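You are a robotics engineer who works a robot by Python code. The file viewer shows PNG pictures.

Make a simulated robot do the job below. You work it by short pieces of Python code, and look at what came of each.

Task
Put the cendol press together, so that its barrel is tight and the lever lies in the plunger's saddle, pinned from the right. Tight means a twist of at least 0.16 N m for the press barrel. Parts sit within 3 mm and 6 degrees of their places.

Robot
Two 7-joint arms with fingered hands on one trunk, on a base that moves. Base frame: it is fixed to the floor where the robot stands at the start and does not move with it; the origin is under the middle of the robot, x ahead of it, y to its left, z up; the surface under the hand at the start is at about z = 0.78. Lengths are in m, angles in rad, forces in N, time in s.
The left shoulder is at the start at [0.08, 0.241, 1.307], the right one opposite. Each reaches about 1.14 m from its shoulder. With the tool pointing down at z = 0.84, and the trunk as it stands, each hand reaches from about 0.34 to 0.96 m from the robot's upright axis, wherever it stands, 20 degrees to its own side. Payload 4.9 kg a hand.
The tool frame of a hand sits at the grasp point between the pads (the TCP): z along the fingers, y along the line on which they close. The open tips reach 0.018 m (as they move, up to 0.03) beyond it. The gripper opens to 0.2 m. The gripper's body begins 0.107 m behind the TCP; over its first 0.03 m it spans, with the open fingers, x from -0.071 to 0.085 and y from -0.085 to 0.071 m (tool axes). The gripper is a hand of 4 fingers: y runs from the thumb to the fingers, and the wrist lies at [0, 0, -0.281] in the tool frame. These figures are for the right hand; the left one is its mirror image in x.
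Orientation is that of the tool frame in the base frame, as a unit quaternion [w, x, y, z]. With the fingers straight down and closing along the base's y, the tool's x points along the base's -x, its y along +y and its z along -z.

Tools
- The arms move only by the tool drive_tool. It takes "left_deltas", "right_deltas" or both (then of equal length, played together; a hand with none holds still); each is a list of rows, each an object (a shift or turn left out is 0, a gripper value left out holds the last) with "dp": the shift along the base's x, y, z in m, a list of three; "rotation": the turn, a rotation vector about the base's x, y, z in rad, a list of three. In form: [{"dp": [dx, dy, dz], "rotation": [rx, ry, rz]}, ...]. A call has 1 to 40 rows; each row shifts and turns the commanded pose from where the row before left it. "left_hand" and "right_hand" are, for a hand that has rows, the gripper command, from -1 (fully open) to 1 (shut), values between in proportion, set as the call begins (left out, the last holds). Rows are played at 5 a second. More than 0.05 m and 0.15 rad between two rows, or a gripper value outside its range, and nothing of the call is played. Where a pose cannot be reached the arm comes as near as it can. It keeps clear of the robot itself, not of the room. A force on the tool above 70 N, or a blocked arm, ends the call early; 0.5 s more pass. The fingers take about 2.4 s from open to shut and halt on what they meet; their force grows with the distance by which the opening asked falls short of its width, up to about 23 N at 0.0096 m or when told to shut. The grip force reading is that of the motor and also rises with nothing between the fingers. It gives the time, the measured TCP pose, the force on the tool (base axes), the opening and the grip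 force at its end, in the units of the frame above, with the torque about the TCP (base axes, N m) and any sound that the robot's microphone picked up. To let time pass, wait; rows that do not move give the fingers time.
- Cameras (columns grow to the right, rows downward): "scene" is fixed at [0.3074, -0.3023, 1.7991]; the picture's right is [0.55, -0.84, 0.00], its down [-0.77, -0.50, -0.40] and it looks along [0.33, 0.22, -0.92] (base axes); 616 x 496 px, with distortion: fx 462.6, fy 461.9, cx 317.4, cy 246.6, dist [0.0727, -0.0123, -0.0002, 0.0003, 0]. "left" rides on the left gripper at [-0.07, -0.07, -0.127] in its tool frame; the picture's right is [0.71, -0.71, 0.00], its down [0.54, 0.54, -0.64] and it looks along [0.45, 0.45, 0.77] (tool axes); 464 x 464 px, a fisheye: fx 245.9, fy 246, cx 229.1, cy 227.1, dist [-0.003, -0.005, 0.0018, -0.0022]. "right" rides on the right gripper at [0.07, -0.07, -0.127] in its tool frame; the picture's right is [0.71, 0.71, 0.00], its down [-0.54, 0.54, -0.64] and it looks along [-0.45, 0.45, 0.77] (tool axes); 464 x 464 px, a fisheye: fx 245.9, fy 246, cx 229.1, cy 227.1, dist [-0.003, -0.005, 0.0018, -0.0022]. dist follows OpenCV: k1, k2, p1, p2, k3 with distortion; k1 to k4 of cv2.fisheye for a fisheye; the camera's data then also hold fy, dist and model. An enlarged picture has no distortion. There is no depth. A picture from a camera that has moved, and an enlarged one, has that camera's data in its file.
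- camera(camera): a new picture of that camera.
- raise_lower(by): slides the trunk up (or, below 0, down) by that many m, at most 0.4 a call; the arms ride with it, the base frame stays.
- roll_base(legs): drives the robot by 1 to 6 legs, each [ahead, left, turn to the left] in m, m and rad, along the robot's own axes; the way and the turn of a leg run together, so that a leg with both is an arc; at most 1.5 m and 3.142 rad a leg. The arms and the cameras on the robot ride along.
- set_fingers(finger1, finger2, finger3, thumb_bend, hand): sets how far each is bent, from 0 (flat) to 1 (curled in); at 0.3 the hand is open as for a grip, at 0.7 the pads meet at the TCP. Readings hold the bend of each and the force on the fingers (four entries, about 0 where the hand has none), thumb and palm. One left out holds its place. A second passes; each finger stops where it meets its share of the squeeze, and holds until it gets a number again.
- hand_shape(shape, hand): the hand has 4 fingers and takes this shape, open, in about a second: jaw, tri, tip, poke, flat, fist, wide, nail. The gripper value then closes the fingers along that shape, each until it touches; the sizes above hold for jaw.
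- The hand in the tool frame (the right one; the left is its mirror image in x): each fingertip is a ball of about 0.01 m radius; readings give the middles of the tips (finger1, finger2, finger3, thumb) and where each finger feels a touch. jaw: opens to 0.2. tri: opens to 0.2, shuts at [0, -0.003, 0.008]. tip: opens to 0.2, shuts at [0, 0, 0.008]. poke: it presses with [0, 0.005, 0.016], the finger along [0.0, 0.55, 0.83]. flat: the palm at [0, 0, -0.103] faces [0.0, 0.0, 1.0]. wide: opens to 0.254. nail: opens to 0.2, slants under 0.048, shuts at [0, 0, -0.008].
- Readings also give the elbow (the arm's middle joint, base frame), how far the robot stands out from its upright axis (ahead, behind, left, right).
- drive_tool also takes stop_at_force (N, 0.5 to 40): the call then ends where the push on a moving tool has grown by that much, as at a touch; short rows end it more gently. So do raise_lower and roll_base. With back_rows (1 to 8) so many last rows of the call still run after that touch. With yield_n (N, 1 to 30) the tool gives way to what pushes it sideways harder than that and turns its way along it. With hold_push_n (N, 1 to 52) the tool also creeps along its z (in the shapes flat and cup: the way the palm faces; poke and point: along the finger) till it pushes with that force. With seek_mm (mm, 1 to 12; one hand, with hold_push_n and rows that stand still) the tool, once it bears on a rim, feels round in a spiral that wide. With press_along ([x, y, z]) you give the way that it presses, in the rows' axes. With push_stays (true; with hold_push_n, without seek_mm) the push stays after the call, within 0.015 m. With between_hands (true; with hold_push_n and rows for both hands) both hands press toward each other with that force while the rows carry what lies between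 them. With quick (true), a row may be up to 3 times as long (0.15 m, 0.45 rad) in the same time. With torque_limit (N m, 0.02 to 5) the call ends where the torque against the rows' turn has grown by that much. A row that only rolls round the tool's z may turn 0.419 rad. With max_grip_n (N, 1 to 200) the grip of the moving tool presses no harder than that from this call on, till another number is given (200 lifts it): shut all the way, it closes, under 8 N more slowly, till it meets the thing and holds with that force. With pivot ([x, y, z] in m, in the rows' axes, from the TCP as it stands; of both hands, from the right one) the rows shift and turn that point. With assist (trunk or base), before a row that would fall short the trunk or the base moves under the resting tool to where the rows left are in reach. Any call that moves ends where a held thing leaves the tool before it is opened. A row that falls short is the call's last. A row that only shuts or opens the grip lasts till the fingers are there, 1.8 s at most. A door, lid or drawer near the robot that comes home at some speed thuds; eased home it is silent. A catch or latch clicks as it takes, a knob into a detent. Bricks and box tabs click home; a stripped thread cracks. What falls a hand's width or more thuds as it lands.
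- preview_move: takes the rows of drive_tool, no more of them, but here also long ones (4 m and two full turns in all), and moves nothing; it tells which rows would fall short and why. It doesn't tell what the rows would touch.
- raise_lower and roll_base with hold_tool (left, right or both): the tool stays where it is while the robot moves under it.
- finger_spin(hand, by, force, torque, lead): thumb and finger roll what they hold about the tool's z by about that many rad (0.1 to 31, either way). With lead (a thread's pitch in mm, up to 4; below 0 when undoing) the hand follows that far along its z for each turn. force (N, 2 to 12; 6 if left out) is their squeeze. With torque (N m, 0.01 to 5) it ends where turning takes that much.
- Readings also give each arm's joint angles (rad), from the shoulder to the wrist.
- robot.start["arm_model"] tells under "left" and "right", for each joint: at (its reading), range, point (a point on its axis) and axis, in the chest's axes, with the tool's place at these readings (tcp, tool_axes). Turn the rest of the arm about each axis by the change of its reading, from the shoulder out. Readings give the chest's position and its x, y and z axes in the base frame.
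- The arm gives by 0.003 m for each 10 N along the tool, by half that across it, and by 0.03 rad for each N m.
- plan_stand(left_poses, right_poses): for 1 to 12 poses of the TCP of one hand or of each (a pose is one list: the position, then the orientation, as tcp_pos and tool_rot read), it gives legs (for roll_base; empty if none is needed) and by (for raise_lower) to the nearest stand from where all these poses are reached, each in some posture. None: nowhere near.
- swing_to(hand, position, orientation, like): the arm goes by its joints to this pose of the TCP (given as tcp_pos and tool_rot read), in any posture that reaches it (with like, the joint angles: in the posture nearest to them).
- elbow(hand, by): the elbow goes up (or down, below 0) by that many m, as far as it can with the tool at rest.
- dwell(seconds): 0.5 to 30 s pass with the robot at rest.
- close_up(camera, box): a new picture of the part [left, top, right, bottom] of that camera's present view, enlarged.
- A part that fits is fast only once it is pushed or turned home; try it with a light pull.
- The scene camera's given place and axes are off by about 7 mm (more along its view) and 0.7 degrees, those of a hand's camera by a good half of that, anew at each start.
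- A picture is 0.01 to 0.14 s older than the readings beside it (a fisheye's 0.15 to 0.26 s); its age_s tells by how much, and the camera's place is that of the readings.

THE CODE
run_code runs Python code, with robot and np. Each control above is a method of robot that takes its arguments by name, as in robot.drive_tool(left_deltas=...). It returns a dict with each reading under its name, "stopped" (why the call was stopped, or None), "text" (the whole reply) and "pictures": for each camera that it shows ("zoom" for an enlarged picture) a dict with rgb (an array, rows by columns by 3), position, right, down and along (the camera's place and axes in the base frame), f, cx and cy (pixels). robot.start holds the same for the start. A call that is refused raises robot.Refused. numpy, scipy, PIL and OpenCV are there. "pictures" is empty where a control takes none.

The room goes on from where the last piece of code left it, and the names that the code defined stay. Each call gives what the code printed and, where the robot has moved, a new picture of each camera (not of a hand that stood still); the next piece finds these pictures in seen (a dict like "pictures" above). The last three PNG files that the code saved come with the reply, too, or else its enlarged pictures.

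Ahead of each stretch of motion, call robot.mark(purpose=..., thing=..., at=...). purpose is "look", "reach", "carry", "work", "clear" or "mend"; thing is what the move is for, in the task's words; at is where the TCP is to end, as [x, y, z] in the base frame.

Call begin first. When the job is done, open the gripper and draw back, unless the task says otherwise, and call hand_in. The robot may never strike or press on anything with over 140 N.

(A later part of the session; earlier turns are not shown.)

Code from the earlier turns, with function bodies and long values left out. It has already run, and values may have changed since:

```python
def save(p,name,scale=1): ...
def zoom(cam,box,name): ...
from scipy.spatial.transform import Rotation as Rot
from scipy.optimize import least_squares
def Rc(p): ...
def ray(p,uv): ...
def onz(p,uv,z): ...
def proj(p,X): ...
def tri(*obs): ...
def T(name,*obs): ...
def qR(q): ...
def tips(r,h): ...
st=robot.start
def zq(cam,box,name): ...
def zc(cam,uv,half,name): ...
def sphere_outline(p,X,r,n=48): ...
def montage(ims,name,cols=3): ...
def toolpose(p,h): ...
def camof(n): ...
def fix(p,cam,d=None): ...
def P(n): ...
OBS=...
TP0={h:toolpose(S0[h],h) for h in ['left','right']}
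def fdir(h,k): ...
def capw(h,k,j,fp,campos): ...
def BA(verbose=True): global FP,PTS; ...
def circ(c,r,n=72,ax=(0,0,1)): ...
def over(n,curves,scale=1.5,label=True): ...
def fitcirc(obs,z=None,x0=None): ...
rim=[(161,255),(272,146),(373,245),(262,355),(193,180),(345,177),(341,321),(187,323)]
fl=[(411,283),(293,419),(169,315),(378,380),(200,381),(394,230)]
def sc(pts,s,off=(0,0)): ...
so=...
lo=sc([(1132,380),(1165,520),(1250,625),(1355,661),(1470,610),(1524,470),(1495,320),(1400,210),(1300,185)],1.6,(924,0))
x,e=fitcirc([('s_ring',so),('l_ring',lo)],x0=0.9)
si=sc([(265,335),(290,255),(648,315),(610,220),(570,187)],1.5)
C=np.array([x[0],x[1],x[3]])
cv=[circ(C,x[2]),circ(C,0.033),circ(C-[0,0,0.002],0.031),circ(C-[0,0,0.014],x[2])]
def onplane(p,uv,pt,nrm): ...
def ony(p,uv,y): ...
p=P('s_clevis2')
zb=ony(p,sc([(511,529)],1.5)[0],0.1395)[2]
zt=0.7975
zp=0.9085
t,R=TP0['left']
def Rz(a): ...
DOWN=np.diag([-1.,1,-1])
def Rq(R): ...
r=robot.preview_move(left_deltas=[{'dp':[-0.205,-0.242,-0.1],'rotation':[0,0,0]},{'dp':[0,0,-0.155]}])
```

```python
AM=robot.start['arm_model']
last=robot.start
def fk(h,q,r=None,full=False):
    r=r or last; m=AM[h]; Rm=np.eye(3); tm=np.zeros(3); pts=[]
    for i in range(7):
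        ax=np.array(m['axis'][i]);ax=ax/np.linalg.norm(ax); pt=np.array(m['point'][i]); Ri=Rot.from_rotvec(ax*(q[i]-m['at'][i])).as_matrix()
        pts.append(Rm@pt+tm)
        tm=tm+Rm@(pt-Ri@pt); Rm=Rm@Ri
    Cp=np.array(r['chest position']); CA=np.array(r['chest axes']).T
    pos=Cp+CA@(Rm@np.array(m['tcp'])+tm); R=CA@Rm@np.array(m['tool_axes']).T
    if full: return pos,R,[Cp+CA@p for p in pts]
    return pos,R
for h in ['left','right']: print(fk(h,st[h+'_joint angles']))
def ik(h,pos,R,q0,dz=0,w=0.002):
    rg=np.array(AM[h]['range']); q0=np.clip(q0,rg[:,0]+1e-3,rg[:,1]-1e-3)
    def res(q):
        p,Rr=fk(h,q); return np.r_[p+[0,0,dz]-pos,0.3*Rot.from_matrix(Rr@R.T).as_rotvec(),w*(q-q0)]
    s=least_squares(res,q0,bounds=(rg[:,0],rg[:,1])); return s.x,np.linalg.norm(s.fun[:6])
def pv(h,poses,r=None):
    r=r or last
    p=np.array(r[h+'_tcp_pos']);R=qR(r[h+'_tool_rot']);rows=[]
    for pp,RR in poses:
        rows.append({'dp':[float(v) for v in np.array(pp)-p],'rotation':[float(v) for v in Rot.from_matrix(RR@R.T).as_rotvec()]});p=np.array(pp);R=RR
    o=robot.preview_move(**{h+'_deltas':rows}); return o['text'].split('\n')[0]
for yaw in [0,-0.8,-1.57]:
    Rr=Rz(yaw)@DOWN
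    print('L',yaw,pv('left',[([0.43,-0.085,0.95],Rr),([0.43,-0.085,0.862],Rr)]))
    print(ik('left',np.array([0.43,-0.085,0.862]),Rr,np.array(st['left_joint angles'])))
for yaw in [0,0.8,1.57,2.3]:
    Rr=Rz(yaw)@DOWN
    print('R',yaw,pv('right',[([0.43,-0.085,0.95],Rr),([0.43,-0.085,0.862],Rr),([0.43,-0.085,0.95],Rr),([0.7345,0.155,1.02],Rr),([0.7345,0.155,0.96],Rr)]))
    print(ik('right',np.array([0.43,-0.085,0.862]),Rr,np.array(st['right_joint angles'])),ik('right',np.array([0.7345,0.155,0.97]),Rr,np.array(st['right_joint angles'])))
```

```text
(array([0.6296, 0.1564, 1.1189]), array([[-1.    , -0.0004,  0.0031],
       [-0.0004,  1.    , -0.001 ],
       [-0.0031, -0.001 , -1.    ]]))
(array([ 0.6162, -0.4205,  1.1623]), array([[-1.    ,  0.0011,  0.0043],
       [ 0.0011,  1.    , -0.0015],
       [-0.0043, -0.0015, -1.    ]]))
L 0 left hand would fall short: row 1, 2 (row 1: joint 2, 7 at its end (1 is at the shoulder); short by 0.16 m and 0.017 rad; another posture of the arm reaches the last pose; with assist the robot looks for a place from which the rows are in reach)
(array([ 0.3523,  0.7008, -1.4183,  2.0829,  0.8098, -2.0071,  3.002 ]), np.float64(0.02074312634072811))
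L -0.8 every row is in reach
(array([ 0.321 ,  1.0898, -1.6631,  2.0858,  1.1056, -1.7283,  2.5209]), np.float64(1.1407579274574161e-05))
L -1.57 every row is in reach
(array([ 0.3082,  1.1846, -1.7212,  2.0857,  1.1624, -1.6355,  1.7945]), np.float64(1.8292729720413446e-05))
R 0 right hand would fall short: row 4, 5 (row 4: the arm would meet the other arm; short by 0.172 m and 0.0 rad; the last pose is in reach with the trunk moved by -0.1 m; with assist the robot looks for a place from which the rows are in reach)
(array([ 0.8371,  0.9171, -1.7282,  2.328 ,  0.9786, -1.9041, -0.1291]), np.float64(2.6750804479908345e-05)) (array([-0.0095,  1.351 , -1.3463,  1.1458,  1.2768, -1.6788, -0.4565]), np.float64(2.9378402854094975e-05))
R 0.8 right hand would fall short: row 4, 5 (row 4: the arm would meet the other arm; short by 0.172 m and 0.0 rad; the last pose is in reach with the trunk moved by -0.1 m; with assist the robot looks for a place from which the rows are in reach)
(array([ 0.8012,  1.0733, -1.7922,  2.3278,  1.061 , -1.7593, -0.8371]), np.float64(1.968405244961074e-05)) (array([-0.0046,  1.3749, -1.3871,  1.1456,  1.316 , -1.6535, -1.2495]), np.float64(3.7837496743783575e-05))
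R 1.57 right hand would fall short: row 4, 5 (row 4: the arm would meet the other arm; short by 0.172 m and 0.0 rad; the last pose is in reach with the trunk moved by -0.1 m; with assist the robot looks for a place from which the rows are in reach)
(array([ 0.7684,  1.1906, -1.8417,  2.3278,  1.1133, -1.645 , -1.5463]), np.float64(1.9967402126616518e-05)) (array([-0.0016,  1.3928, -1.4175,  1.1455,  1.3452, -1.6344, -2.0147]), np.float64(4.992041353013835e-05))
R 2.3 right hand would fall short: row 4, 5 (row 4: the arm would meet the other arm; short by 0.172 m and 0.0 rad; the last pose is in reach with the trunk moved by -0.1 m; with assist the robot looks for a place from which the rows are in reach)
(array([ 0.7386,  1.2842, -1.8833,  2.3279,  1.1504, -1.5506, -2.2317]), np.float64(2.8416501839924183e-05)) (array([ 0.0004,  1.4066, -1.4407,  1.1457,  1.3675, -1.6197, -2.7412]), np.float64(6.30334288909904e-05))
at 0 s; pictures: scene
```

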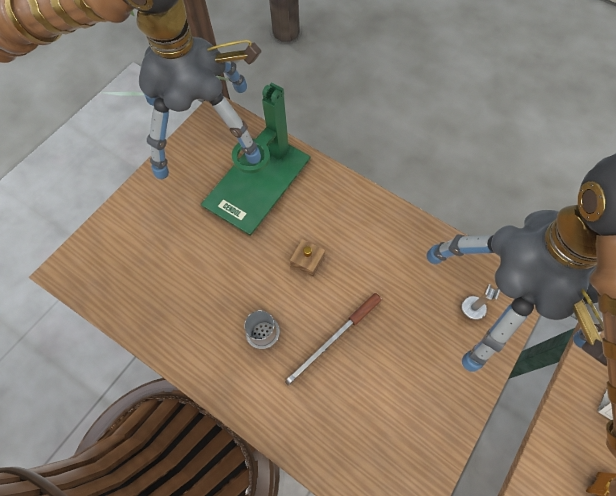

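```python
from scipy.interpolate import PchipInterpolator
def pose(h,r=None):
    r=r or last; return np.array(r[h+'_tcp_pos'],float),qR(r[h+'_tool_rot'])
def plan(h,wps,v=0.035,w=0.11,start=None,minrows=2):
    """wps: list of (pos,R or None or rotvec); smooth path through them, eased at both ends"""
    p0,R0=start or pose(h); Ps=[p0]; Rs=[R0]; rvs=[]
    for p,R in wps:
        Ps.append(np.array(p,float))
        if R is None: rv=np.zeros(3)
        elif np.ndim(R)==1: rv=np.array(R,float)
        else: rv=Rot.from_matrix(R@Rs[-1].T).as_rotvec()
        rvs.append(rv); Rs.append(Rot.from_rotvec(rv).as_matrix()@Rs[-1])
    seg=[max(np.linalg.norm(Ps[i+1]-Ps[i])/v,np.linalg.norm(rvs[i])/w,1e-6) for i in range(len(rvs))]
    s=np.r_[0,np.cumsum(seg)]; f=PchipInterpolator(s,np.array(Ps))
    n=max(minrows,int(np.ceil(s[-1]))+2)
    while True:
        vel=np.minimum(1,np.minimum(np.arange(n)+1,n-np.arange(n))/3.); u=np.r_[0,np.cumsum(vel)]/vel.sum()*s[-1]
        def Rat(x):
            i=min(np.searchsorted(s,x,side='right')-1,len(rvs)-1); return Rot.from_rotvec(rvs[i]*(x-s[i])/seg[i]).as_matrix()@Rs[i]
        pp=f(u); RR=[Rat(x) for x in u]
        rows=[{'dp':[float(a) for a in pp[i+1]-pp[i]],'rotation':[float(a) for a in Rot.from_matrix(RR[i+1]@RR[i].T).as_rotvec()]} for i in range(n)]
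        if max(np.linalg.norm(r['dp']) for r in rows)<0.049 and max(np.linalg.norm(r['rotation']) for r in rows)<0.148: return rows
        n+=1
def show(r,hs=('left','right')):
    print('t',r.get('time_s'),'stopped',r['stopped'])
    for h in hs:
        print(h,{k[len(h)+1:]:v for k,v in r.items() if k.startswith(h+'_') and 'elbow' not in k})
    ex={k:v for k,v in r.items() if not k.startswith(('left_','right_')) and k not in ('text','pictures','stopped','time_s','chest axes','stands out','trunk travel left (down, up)','robot x, y, heading')}
    print(ex)
def drive(h,rows,hand=None,quiet=False,**kw):
    global last
    a={h+'_deltas':rows}
    if hand is not None: a[h+'_hand']=float(hand)
    r=robot.drive_tool(**a,**kw); last={**last,**r}
    if not quiet: show(r,(h,))
    return r
def prev(h,rows): return robot.preview_move(**{h+'_deltas':rows})['text'].split('\n')[0]
BAR=np.array([0.4302,-0.0852])
Rb=Rz(-0.785)@DOWN
rows=plan('left',[([0.45,-0.06,0.99],Rb),([*BAR,0.925],None)])
print(len(rows),prev('left',rows))
```

```text
13 every row is in reach
at 0 s; pictures: scene
```

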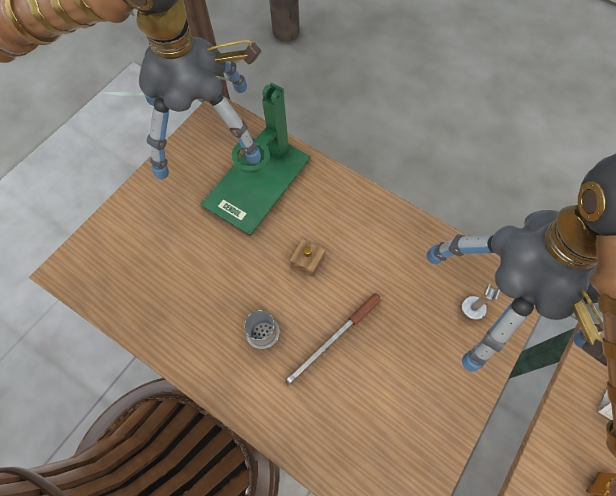

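```python
robot.mark(purpose='reach',thing='press barrel',at=[float(BAR[0]),float(BAR[1]),0.872])
r=drive('left',rows,hand=0.0)
```

```text
t 3.6 stopped None
left {'tcp_pos': [0.4268, -0.0807, 0.9232], 'tool_rot': [0.002, 0.382, 0.924, -0.003], 'contact_force': [-0.3, 0.3, -0.1], 'moment': [-0.01, -0.01, -0.03], 'grip_width': 0.0989, 'grasp_force': 0.1, 'shape': 'jaw', 'bend': [0.5, 0.5, 0.5, 0.5], 'finger forces': [0.1, 0.0, 0.0, 0.0, 0.1, 0.0], 'fingertips': [[-0.0587, 0.0001, 0.0076], [0.0004, 0.06, 0.008], [0.0599, -0.0003, 0.0078], [-0.0002, -0.0594, 0.009]], 'joint angles': [0.291, 1.381, -1.703, 2.164, 1.332, -1.564, 2.672]}
{"left joints allow a turn about the tool's z of": [5.585, -0.349], 'chest position': [0.0056, -0.003, 1.3047]}
at 4 s; pictures: scene, left
```

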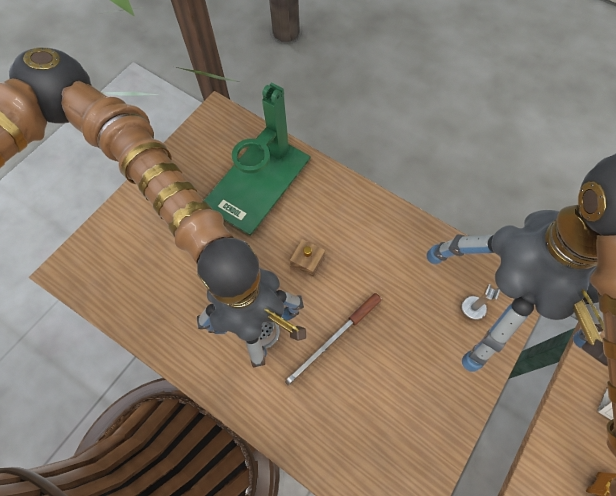

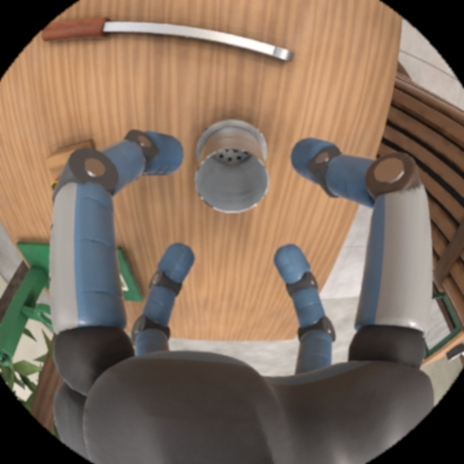

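```python
print(r['text'])
zc('left',(232,166),55,'l2_barrel')
zc('left',(280,55),22,'l2_eye')
zc('left',(80,35),45,'l2_handle')
zc('scene',(251,156),26,'s_ring2')
cv=[circ([*BAR,0.874],0.030),circ([*BAR,0.810],0.0365),circ([*BAR,0.778],0.03)]
C=np.array([0.7345,0.155,0.9066])
montage([over('l2_barrel',cv,1.8),over('l2_eye',[],1.8),over('l2_handle',[],1.8),over('s_ring2',[circ(C,0.043),circ(C,0.0325)],1.5)],'a.png',2)
```

```text
time_s: 3.6
left_tcp_pos: [0.4268, -0.0807, 0.9232]
left_tool_rot: [0.002, 0.382, 0.924, -0.003]
left_contact_force: [-0.3, 0.3, -0.1]
left_moment: [-0.01, -0.01, -0.03]
left_grip_width: 0.0989
left_grasp_force: 0.1
left_shape: jaw
left_bend: [0.5, 0.5, 0.5, 0.5]
left_finger forces: [0.1, 0.0, 0.0, 0.0, 0.1, 0.0]
left_fingertips: [[-0.0587, 0.0001, 0.0076], [0.0004, 0.06, 0.008], [0.0599, -0.0003, 0.0078], [-0.0002, -0.0594, 0.009]]
left_joint angles: [0.291, 1.381, -1.703, 2.164, 1.332, -1.564, 2.672]
left_elbow: [0.5118, 0.3255, 1.2148]
right_tcp_pos: [0.6225, -0.4209, 1.1582]
right_tool_rot: [-0.001, 0.0, 1.0, 0.002]
right_contact_force: [-0.1, -0.2, -0.7]
right_moment: [0.0, -0.03, 0.01]
right_grip_width: 0.1996
right_grasp_force: 0.1
right_shape: jaw
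right_bend: [0.3, 0.3, 0.3, 0.3]
right_finger forces: [0.0, 0.0, 0.0, 0.1, 0.0, 0.1]
right_fingertips: [[0.1086, -0.0005, 0.0079], [0.0007, 0.1085, 0.0084], [-0.1094, -0.0001, 0.0078], [-0.0005, -0.1096, 0.008]]
right_joint angles: [1.127, 1.443, -1.143, 1.859, 1.564, -2.014, -0.869]
right_elbow: [0.304, -0.6288, 1.2666]
left joints allow a turn about the tool's z of: [5.585, -0.349]
trunk travel left (down, up): [-0.325, 0.515]
robot x, y, heading: [0.0015, 0.0003, 0.003]
stands out: [0.743, 0.3, 0.398, 0.719]
chest position: [0.0056, -0.003, 1.3047]
chest axes: [[1.0, 0.0, -0.0044], [0.0, 1.0, 0.002], [0.0044, -0.002, 1.0]]
at 4 s; pictures: a.png
```

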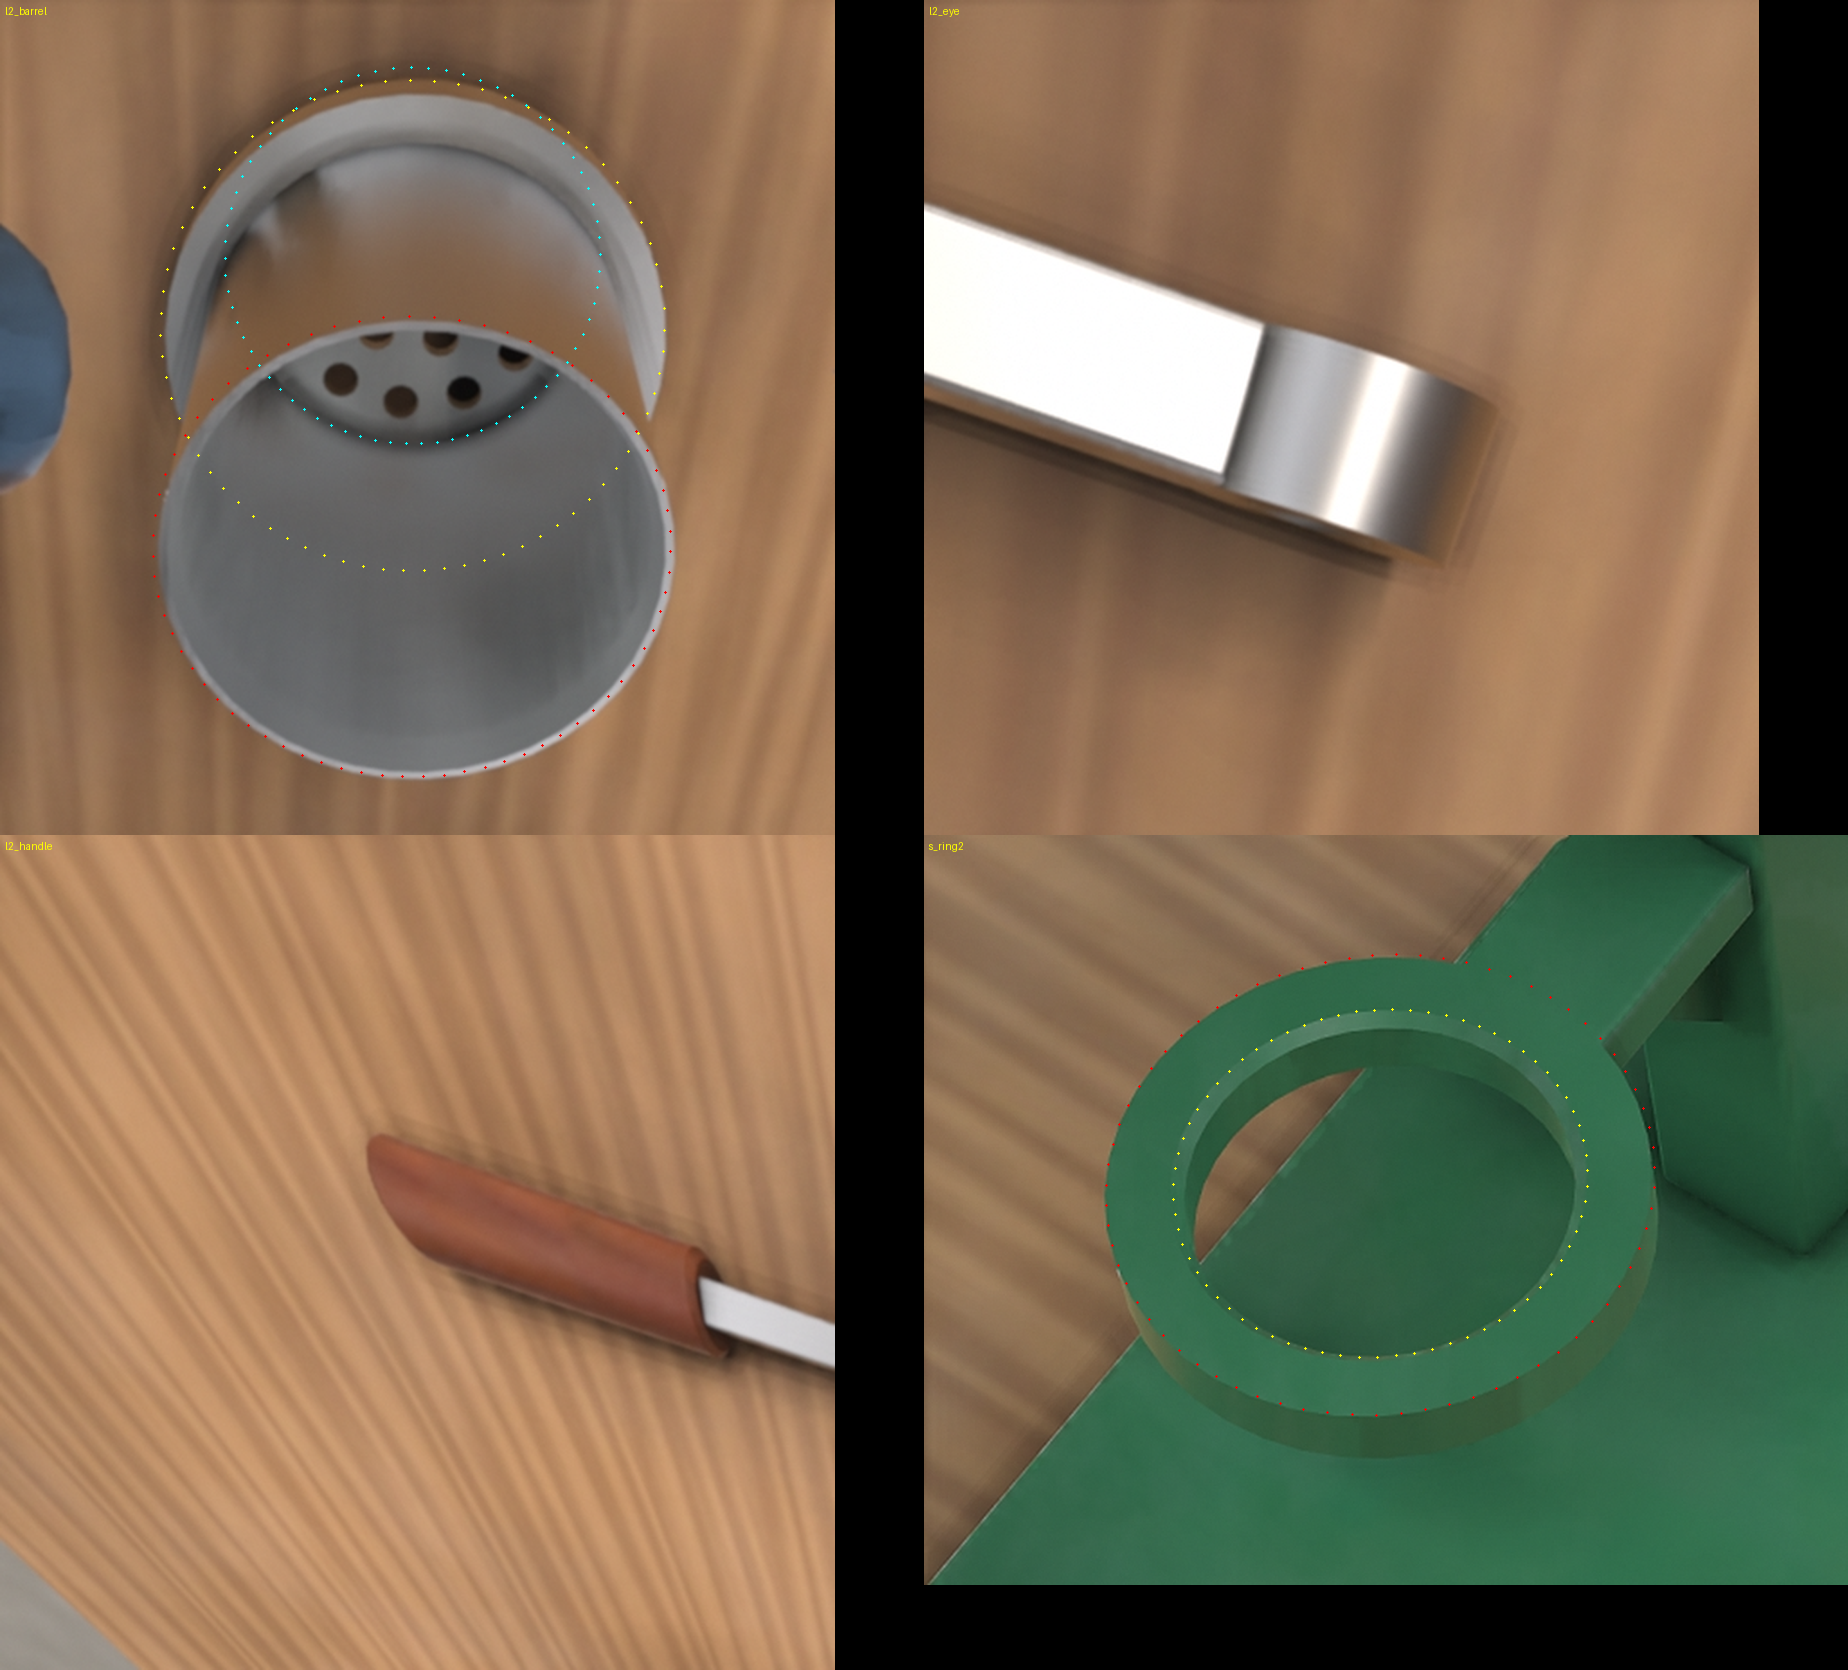

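```python
OBS['jL']=[('s_eye2',sc([(1394,268)],1.5,(924,0))[0]),('l_eye',sc([(1239,1189)],1.5,(924,750))[0]),('l2_eye',sc([(1223,475)],1.8,(924,0))[0])]
OBS['jR']=[('s_eye2',sc([(1466,347)],1.5,(924,0))[0]),('l_eye',sc([(1276,1170)],1.5,(924,750))[0]),('l2_eye',sc([(1265,323)],1.8,(924,0))[0])]
OBS['bh1']=[('s_barrel',(279,259)),('l2_barrel',sc([(341,379)],1.8)[0])]
OBS['bh2']=[('s_barrel',(249,279)),('l2_barrel',sc([(401,402)],1.8)[0])]
OBS['bh3']=[('s_barrel',(235,311)),('l2_barrel',sc([(464,391)],1.8)[0])]
OBS.pop('baseFR')
BA()
rim2=sc([(159,555),(415,320),(675,550),(415,779),(235,395),(600,392),(230,715),(600,713)],1.8)
x,e=fitcirc([('s_barrel',rim),('l2_barrel',rim2)],x0=0.87);print(x,e)
BAR=x[:2].copy();BTOP=x[3]
x,e=fitcirc([('s_barrel',fl),('l2_barrel',sc([(166,340),(415,95),(666,335),(240,165),(590,165)],1.8))],x0=0.81);print(x,e)
x,e=fitcirc([('s_ring',so),('l_ring',lo)],x0=0.9);print(x,e)
```

```text
cost 20.9736526673942 185 96
{'scene': array([-0.0008,  0.0028,  0.0042, -0.0037,  0.0023, -0.0018]), 'left': array([-0.0042, -0.0041,  0.0009, -0.0055, -0.0031, -0.0115]), 'right': array([ 0.0007,  0.002 , -0.0064, -0.0001,  0.0046,  0.003 ])}
[0.0015 0.0016 0.0031 0.0011 0.0018 0.0007 0.0003 0.0022 0.0026 0.0015 0.0015 0.0012 0.0003 0.0022 0.0026 0.0012 0.0012 0.0011]
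[[ 0.1066  0.0102 -0.0175]
 [ 0.093   0.011  -0.0565]
 [ 0.0929  0.0115 -0.0565]]
blkA [ 0.657  -0.0346  0.8117] [0.5614 0.6495 3.4931]
blkB [ 0.6626 -0.0939  0.8117] [0.52   0.6358 3.4876]
blkC [ 0.603  -0.0999  0.8119] [0.6116 0.7218 3.498 ]
blkD [ 0.5981 -0.0398  0.8117] [0.5617 0.6491 3.4867]
blkCb [ 0.6038 -0.0995  0.7777] [0.6873 0.8385 3.7822]
pin [ 0.6304 -0.0672  0.8412] [0.483  0.6106 3.4995]
labFL [0.6452 0.1909 0.7938] [0.5997 0.7373 3.5917]
labFR [0.6456 0.1208 0.7938] [0.5738 0.6611 3.5893]
labNR [0.6235 0.1208 0.7938] [0.5652 0.6615 3.5886]
labNL [0.6232 0.1908 0.7938] [0.5883 0.7301 3.5842]
tabNL [0.2507 0.4385 0.7777] [0.8508 1.3678 3.7747]
bsRtf [0.8563 0.1407 1.0105] [1.616  0.8413 4.1595]
bsLtf [0.8563 0.1724 1.0099] [2.4951 1.6114 5.0891]
holeR [0.8341 0.1401 1.0074] [1.3549 0.7839 4.1019]
plLn [ 0.7224 -0.4315  0.9064] [1.4008 0.6076 4.4343]
plLf [ 0.7466 -0.4283  0.906 ] [1.5527 0.628  4.4714]
plRn [ 0.7248 -0.4538  0.9073] [1.5048 0.5633 4.5981]
plD [ 0.7372 -0.4414  0.7844] [1.752  0.7323 5.3811]
jL [ 0.393  -0.1864  0.7981] [0.3638 0.379  3.6446]
jR [ 0.391  -0.1953  0.7979] [0.3595 0.3858 3.6401]
bh1 [ 0.4419 -0.068   0.7814] [0.4173 1.2803 4.5741]
bh2 [ 0.432  -0.0636  0.7804] [0.3784 1.219  4.4118]
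bh3 [ 0.4215 -0.066   0.7811] [0.3607 1.1569 4.3394]
  big ('blkA', 'r_pin') [0.7132 2.0655]
  big ('left2_0', 'left_tip2') [-0.2006 -2.4383]
[ 0.4297 -0.0853  0.0297  0.8754] [ 0.003   0.0596  0.0381  0.0714 -0.1188 -0.1278 -0.0789  0.0686 -0.0109  0.3664  0.0027 -0.2916 -0.3672 -0.1168  0.4919  0.0104]
[ 0.43   -0.0853  0.0359  0.8148] [ 0.0292  0.216   0.323   0.5445 -0.235   0.3858 -0.3726 -0.1822 -0.1553 -0.2025 -0.351 ]
[0.7341 0.1555 0.0429 0.9067] [ 0.129   0.7602 -0.4707 -0.2295 -0.4527  0.377   0.4066 -0.6202 -0.0585  0.385  -0.2895  0.0653 -0.2778  0.2723  0.1648 -0.244  -0.3823  0.3275
  0.5048 -0.3672]
at 4 s; pictures: none, as the robot has not moved
```

```python
BAR=np.array([0.4298,-0.0852])
rows=plan('left',[([*BAR,0.90],Rb),([*BAR,0.864],None)],v=0.02)
r=drive('left',rows,hand=0.15)
```

```text
t 5.6 stopped None
left {'tcp_pos': [0.4324, -0.0886, 0.8658], 'tool_rot': [-0.002, 0.382, 0.924, 0.003], 'contact_force': [-0.9, -0.6, 0.1], 'moment': [0.02, -0.02, 0.05], 'grip_width': 0.0847, 'grasp_force': 0.0, 'shape': 'jaw', 'bend': [0.53, 0.53, 0.53, 0.53], 'finger forces': [0.1, 0.1, 0.1, 0.0, 0.0, 0.0], 'fingertips': [[-0.0524, -0.0004, 0.0076], [-0.0004, 0.0518, 0.008], [0.0512, 0.0, 0.0076], [-0.0004, -0.0516, 0.008]], 'joint angles': [0.271, 1.312, -1.792, 2.087, 1.234, -1.518, 2.642]}
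{"left joints allow a turn about the tool's z of": [5.76, -0.524], 'chest position': [0.0065, -0.0016, 1.309]}
at 6 s; pictures: scene, left
```

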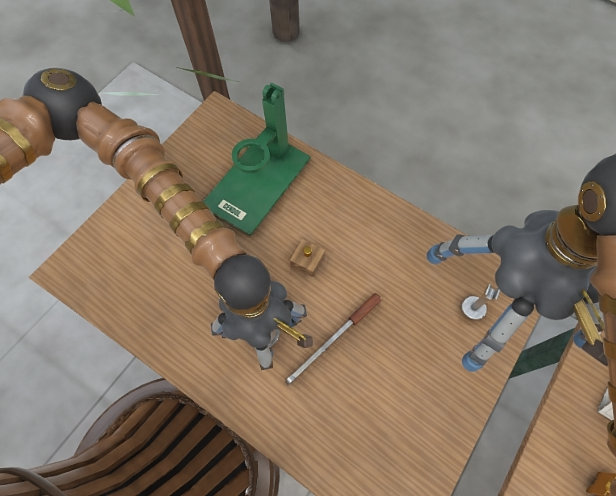

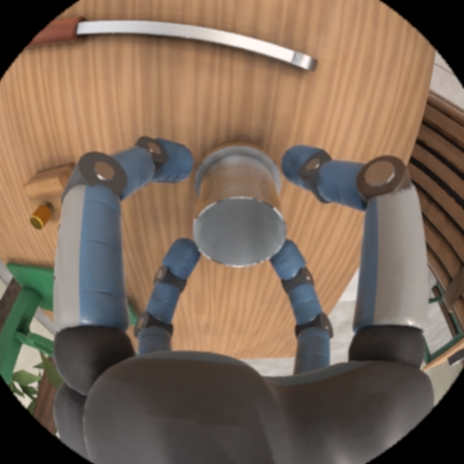

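```python
CMD={'right':pose('right',st)}
pl=np.array([*BAR,0.864])+(np.array([0.4302,-0.0852,0.925])-np.array([0.4268,-0.0807,0.9232]))
Rl=Rb@qR([0.002,0.382,0.924,-0.003]).T@Rb
CMD['left']=(pl,Rl)
print(CMD['left'][0],Rq(Rl))
def apply(c,rows):
    p,R=c; p=p.copy()
    for w in rows:
        p=p+np.array(w.get('dp',[0,0,0])); R=Rot.from_rotvec(w.get('rotation',[0,0,0])).as_matrix()@R
    return p,R
def drive(h,rows,hand=None,quiet=False,**kw):
    global last
    a={h+'_deltas':rows}
    if hand is not None: a[h+'_hand']=float(hand)
    r=robot.drive_tool(**a,**kw); last={**last,**r}
    if r['stopped'] is None and not any(k in kw for k in('hold_push_n','yield_n','pivot')): CMD[h]=apply(CMD[h],rows)
    else: CMD[h]=pose(h,r)
    if not quiet:
        show(r,(h,)); pm,Rm=pose(h,r); print('meas-cmd mm',(pm-CMD[h][0])*1000,'rot',Rot.from_matrix(Rm@CMD[h][1].T).as_rotvec())
    return r
def go(h,wps,**kw): return plan(h,wps,start=CMD[h],**kw)
def row_to(h,p,R=None):
    p0,R0=CMD[h]; return {'dp':[float(a) for a in np.array(p)-p0],'rotation':[0.,0.,0.] if R is None else [float(a) for a in Rot.from_matrix(R@R0.T).as_rotvec()]}
Z0={'dp':[0.,0.,0.]}
r=drive('left',[row_to('left',[BAR[0]+0.0005,BAR[1]-0.0007,0.865],Rb),Z0,Z0,Z0,Z0],hand=1.0)
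```

```text
[ 0.4332 -0.0897  0.8658] [-0.002000287061791529, 0.3829391042242989, 0.9237665499052348, 0.0030004305926872926]
t 7.1 stopped None
left {'tcp_pos': [0.4304, -0.0859, 0.8655], 'tool_rot': [0.001, 0.382, 0.924, 0.001], 'contact_force': [-1.4, 0.4, 0.0], 'mean force': [-0.32, -0.14, 0.15], 'moment': [0.02, -0.01, 0.01], 'grip_width': 0.054, 'grasp_force': 23.2, 'shape': 'jaw', 'bend': [0.59, 0.59, 0.59, 0.59], 'finger forces': [4.2, 4.1, 4.0, 0.0, 4.1, 0.0], 'fingertips': [[-0.0363, 0.0004, 0.0095], [-0.0002, 0.0369, 0.0091], [0.0368, -0.0003, 0.008], [0.0, -0.0377, 0.0077]], 'touch': [[-0.0295, -0.0017, 0.0096], [-0.0008, 0.03, 0.009], [0.0297, 0.0013, 0.0091], [0.0007, -0.0303, 0.0078]], 'joint angles': [0.283, 1.311, -1.798, 2.105, 1.222, -1.517, 2.649]}
{"left joints allow a turn about the tool's z of": [5.76, -0.524], 'chest position': [0.0064, -0.0016, 1.309]}
meas-cmd mm [0.1 0.  0.5] rot [ 0.0011 -0.0026  0.001 ]
at 7 s; pictures: scene, left
```

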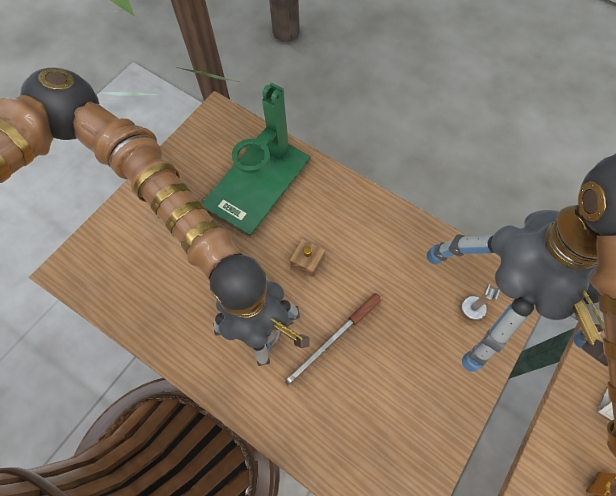

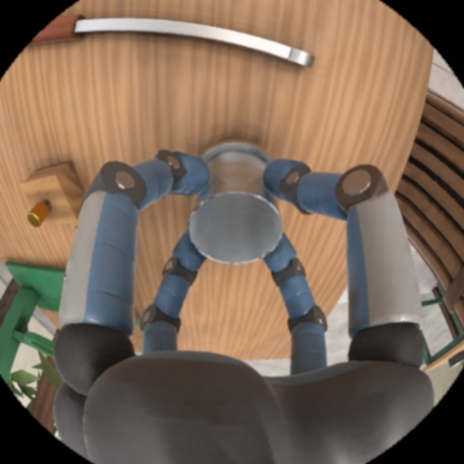

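```python
zc('left',(45,203),32,'l3_pin')
zc('left',(235,205),65,'l3_barrel')
montage([over('l3_pin',[circ(PTS['pin'],0.009),circ(PTS['pin']-[0,0,0.02],0.009)],1.8),over('l3_barrel',[circ([0.4304,-0.0859,0.875],0.03)],1.8)],'a.png',2)
RING=np.array([0.7342,0.1554]);RZ=0.9067
for yaw in [0,0.2,0.4]:
    print(yaw,ik('left',np.array([*RING,0.98]),Rz(yaw)@DOWN,np.array(last['left_joint angles'])))
Rs=Rz(0.2)@DOWN
rows=go('left',[([0.435,-0.08,0.93],None),([0.60,0.07,1.015],Rz(-0.2)@DOWN),([*RING,1.012],Rs)])
print(len(rows),prev('left',rows))
```

```text
0 (array([ 0.6316,  1.4467, -1.5474,  1.5923,  1.4479, -1.596 ,  2.5284]), np.float64(1.2119472634418755e-05))
0.2 (array([ 0.6314,  1.4397, -1.54  ,  1.5923,  1.441 , -1.6035,  2.7275]), np.float64(9.695639402579555e-06))
0.4 (array([ 0.6311,  1.4319, -1.5317,  1.5923,  1.4334, -1.6118,  2.9264]), np.float64(8.364108212017185e-06))
16 every row is in reach
at 7 s; pictures: scene, a.png
```

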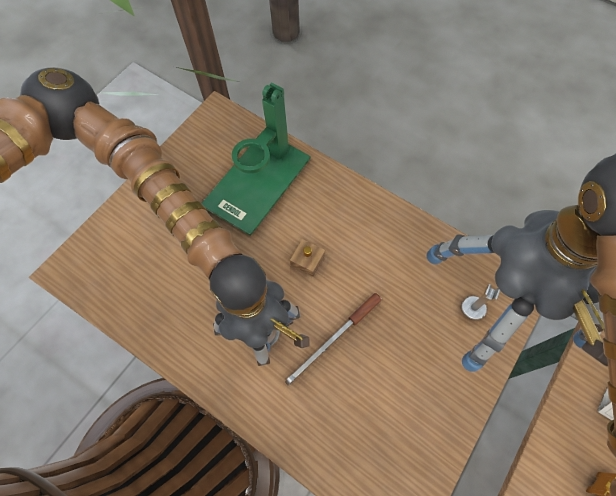

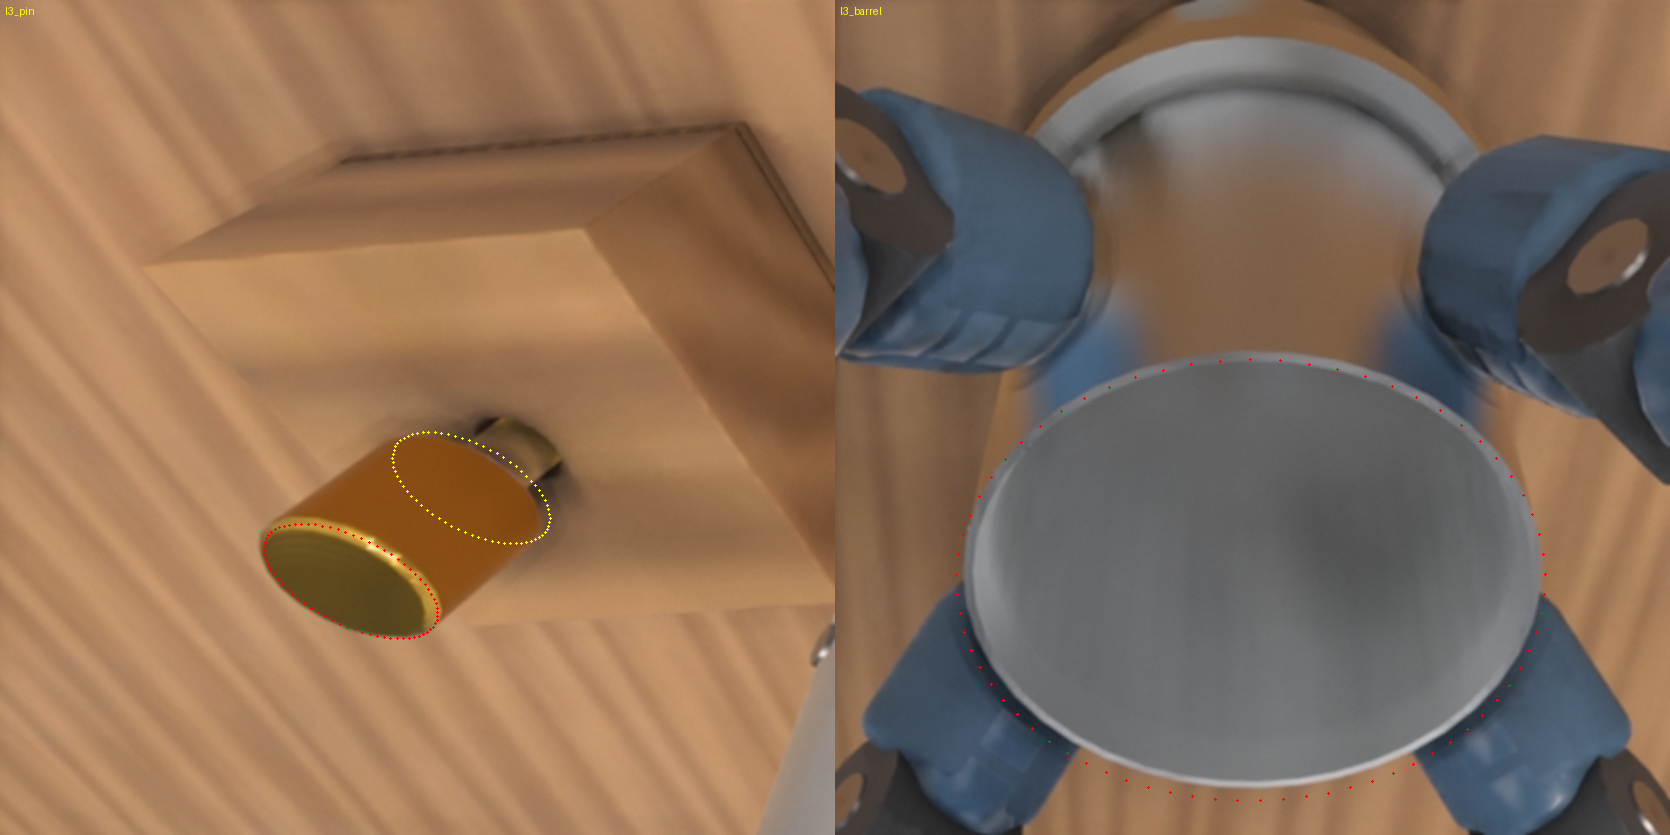

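```python
OBS['blkC'].append(('l3_pin',sc([(584,230)],1.8)[0]))
OBS['blkB'].append(('l3_pin',sc([(143,265)],1.8)[0]))
OBS['blkCb'].append(('l3_pin',sc([(742,123)],1.8)[0]))
OBS['pin'].append(('l3_pin',sc([(346,582)],1.8)[0]))
BA()
rim3=sc([(964,565),(1255,351),(1542,565),(1255,787),(1050,413),(1460,412),(1075,745),(1420,748)],1.8,(835,0))
print(fitcirc([('l3_barrel',rim3)],z=0.873))
x,e=fitcirc([('s_ring',so),('l_ring',lo)],x0=0.9);print(x)
RING=x[:2].copy();RZ=x[3]
rows=go('left',[([0.435,-0.08,0.93],None),([0.60,0.07,1.015],Rz(-0.2)@DOWN),([*RING,1.012],Rs)])
robot.mark(purpose='carry',thing='press barrel',at=[float(RING[0]),float(RING[1]),0.975])
r=drive('left',rows+[Z0,Z0])
```

```text
cost 22.088161941355743 193 96
{'scene': array([-0.0017,  0.0026,  0.004 , -0.004 ,  0.0036, -0.0019]), 'left': array([-0.0042, -0.0041,  0.001 , -0.0046, -0.0024, -0.0116]), 'right': array([ 0.0008,  0.0019, -0.0063,  0.0001,  0.0041,  0.0028])}
[0.0013 0.0016 0.0031 0.0011 0.0016 0.0007 0.0003 0.0022 0.0026 0.0013 0.0011 0.001  0.0003 0.0022 0.0026 0.001  0.001  0.0011]
[[ 0.1066  0.0101 -0.0173]
 [ 0.093   0.0109 -0.0564]
 [ 0.0929  0.0114 -0.0564]]
blkA [ 0.6571 -0.035   0.8116] [0.5125 0.5788 3.3834]
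blkB [ 0.6627 -0.0944  0.8116] [0.4674 0.4823 3.3708]
blkC [ 0.6031 -0.1003  0.8118] [0.5132 0.464  3.379 ]
blkD [ 0.5982 -0.0402  0.8116] [0.5318 0.5675 3.3736]
blkCb [ 0.6039 -0.1003  0.7782] [0.6554 0.5315 3.4529]
pin [ 0.6305 -0.0676  0.8413] [0.4244 0.4537 3.3729]
labFL [0.6453 0.1905 0.7937] [0.5562 0.602  3.5037]
labFR [0.6457 0.1205 0.7937] [0.5295 0.5551 3.5013]
labNR [0.6236 0.1204 0.7937] [0.5309 0.5571 3.5008]
labNL [0.6233 0.1904 0.7937] [0.5518 0.5935 3.4962]
tabNL [0.251  0.4377 0.7777] [0.8264 1.1453 3.6266]
bsRtf [0.8568 0.1409 1.0097] [1.5256 0.8103 4.0843]
bsLtf [0.8571 0.1728 1.0088] [2.4432 1.5795 5.046 ]
holeR [0.8345 0.1402 1.0067] [1.2787 0.7509 4.0293]
plLn [ 0.7221 -0.4317  0.9073] [1.3571 0.5411 4.3304]
plLf [ 0.7462 -0.4286  0.9069] [1.4845 0.5564 4.3449]
plRn [ 0.7244 -0.4541  0.9085] [1.462  0.501  4.4853]
plD [ 0.7367 -0.4418  0.7859] [1.6923 0.6385 5.19  ]
jL [ 0.393  -0.1866  0.7983] [0.3684 0.3603 3.5223]
jR [ 0.391  -0.1955  0.798 ] [0.3647 0.3691 3.521 ]
bh1 [ 0.4418 -0.0686  0.7825] [0.3807 1.1873 4.4807]
bh2 [ 0.4319 -0.0642  0.7813] [0.3459 1.1266 4.3228]
bh3 [ 0.4214 -0.0666  0.782 ] [0.3349 1.0664 4.2494]
  big ('blkA', 'r_pin') [0.6916 2.0748]
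  big ('blkC', 'l_pin') [-0.7796  1.8956]
  big ('left2_0', 'left_tip2') [-0.1773 -2.1639]
(array([ 0.4302, -0.0858,  0.0299]), array([-0.1304, -0.1123, -0.1047, -0.2141, -0.005 ,  0.2382,  0.2973,  0.0309]))
[0.7342 0.1552 0.0429 0.9065]
t 10.8 stopped None
left {'tcp_pos': [0.7334, 0.1552, 1.0144], 'tool_rot': [0.002, -0.101, 0.995, -0.001], 'contact_force': [1.0, 0.1, -1.3], 'mean force': [0.66, -0.1, -1.51], 'moment': [-0.01, -0.01, -0.01], 'grip_width': 0.055, 'grasp_force': 22.6, 'shape': 'jaw', 'bend': [0.6, 0.6, 0.6, 0.59], 'finger forces': [19.5, 20.6, 20.1, 0.1, 21.6, 0.1], 'fingertips': [[-0.0361, 0.0001, 0.0082], [0.0006, 0.036, 0.0082], [0.0364, -0.0001, 0.0067], [0.0, -0.0355, 0.0069]], 'touch': [[-0.0304, 0.0002, 0.0076], [0.0001, 0.0299, 0.0082], [0.0302, 0.0002, 0.0068], [0.0005, -0.0287, 0.0069]], 'joint angles': [0.646, 1.501, -1.508, 1.628, 1.497, -1.63, 2.752]}
{"left joints allow a turn about the tool's z of": [5.585, -0.349], 'chest position': [0.0061, -0.0018, 1.3023]}
meas-cmd mm [-0.8301 -0.0324  2.4   ] rot [-0.0016 -0.0042  0.0023]
at 11 s; pictures: scene, left
```

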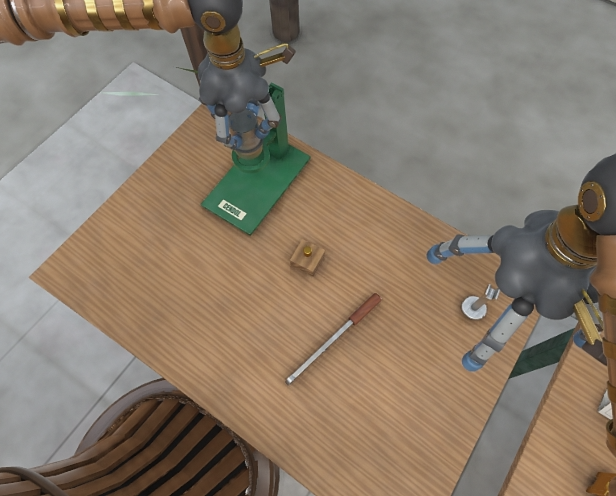

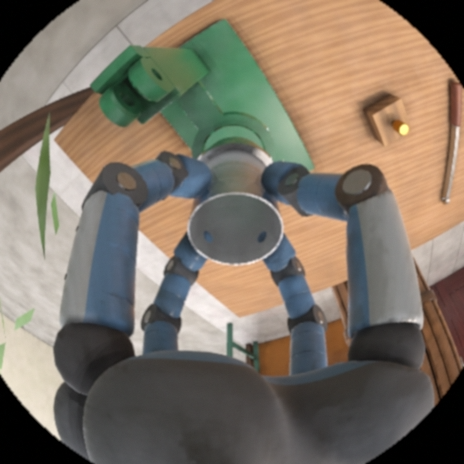

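```python
zc('left',(233,150),50,'l4_ring')
zc('left',(135,85),50,'l4_clevis')
zc('scene',(250,145),32,'s4_ring')
zc('left',(388,120),32,'l4_pin')
t,R=pose('left')
C=np.array([*RING,RZ])
cv=[circ(C,0.043),circ(C,0.0325),circ(t+R@[0,0,0.0875],0.030),circ(t+R@[0,0,0.0525],0.036)]
montage([over('l4_ring',cv,1.8),over('s4_ring',cv,1.6),over('l4_clevis',[circ([0.834,0.1395,1.0075],0.0045,ax=(0,1,0)),circ([0.834,0.1395,1.0075],0.013,ax=(0,1,0))],1.8),over('l4_pin',[circ(PTS['pin'],0.009)],1.8)],'a.png',2)
```

```text
at 11 s; pictures: a.png
```

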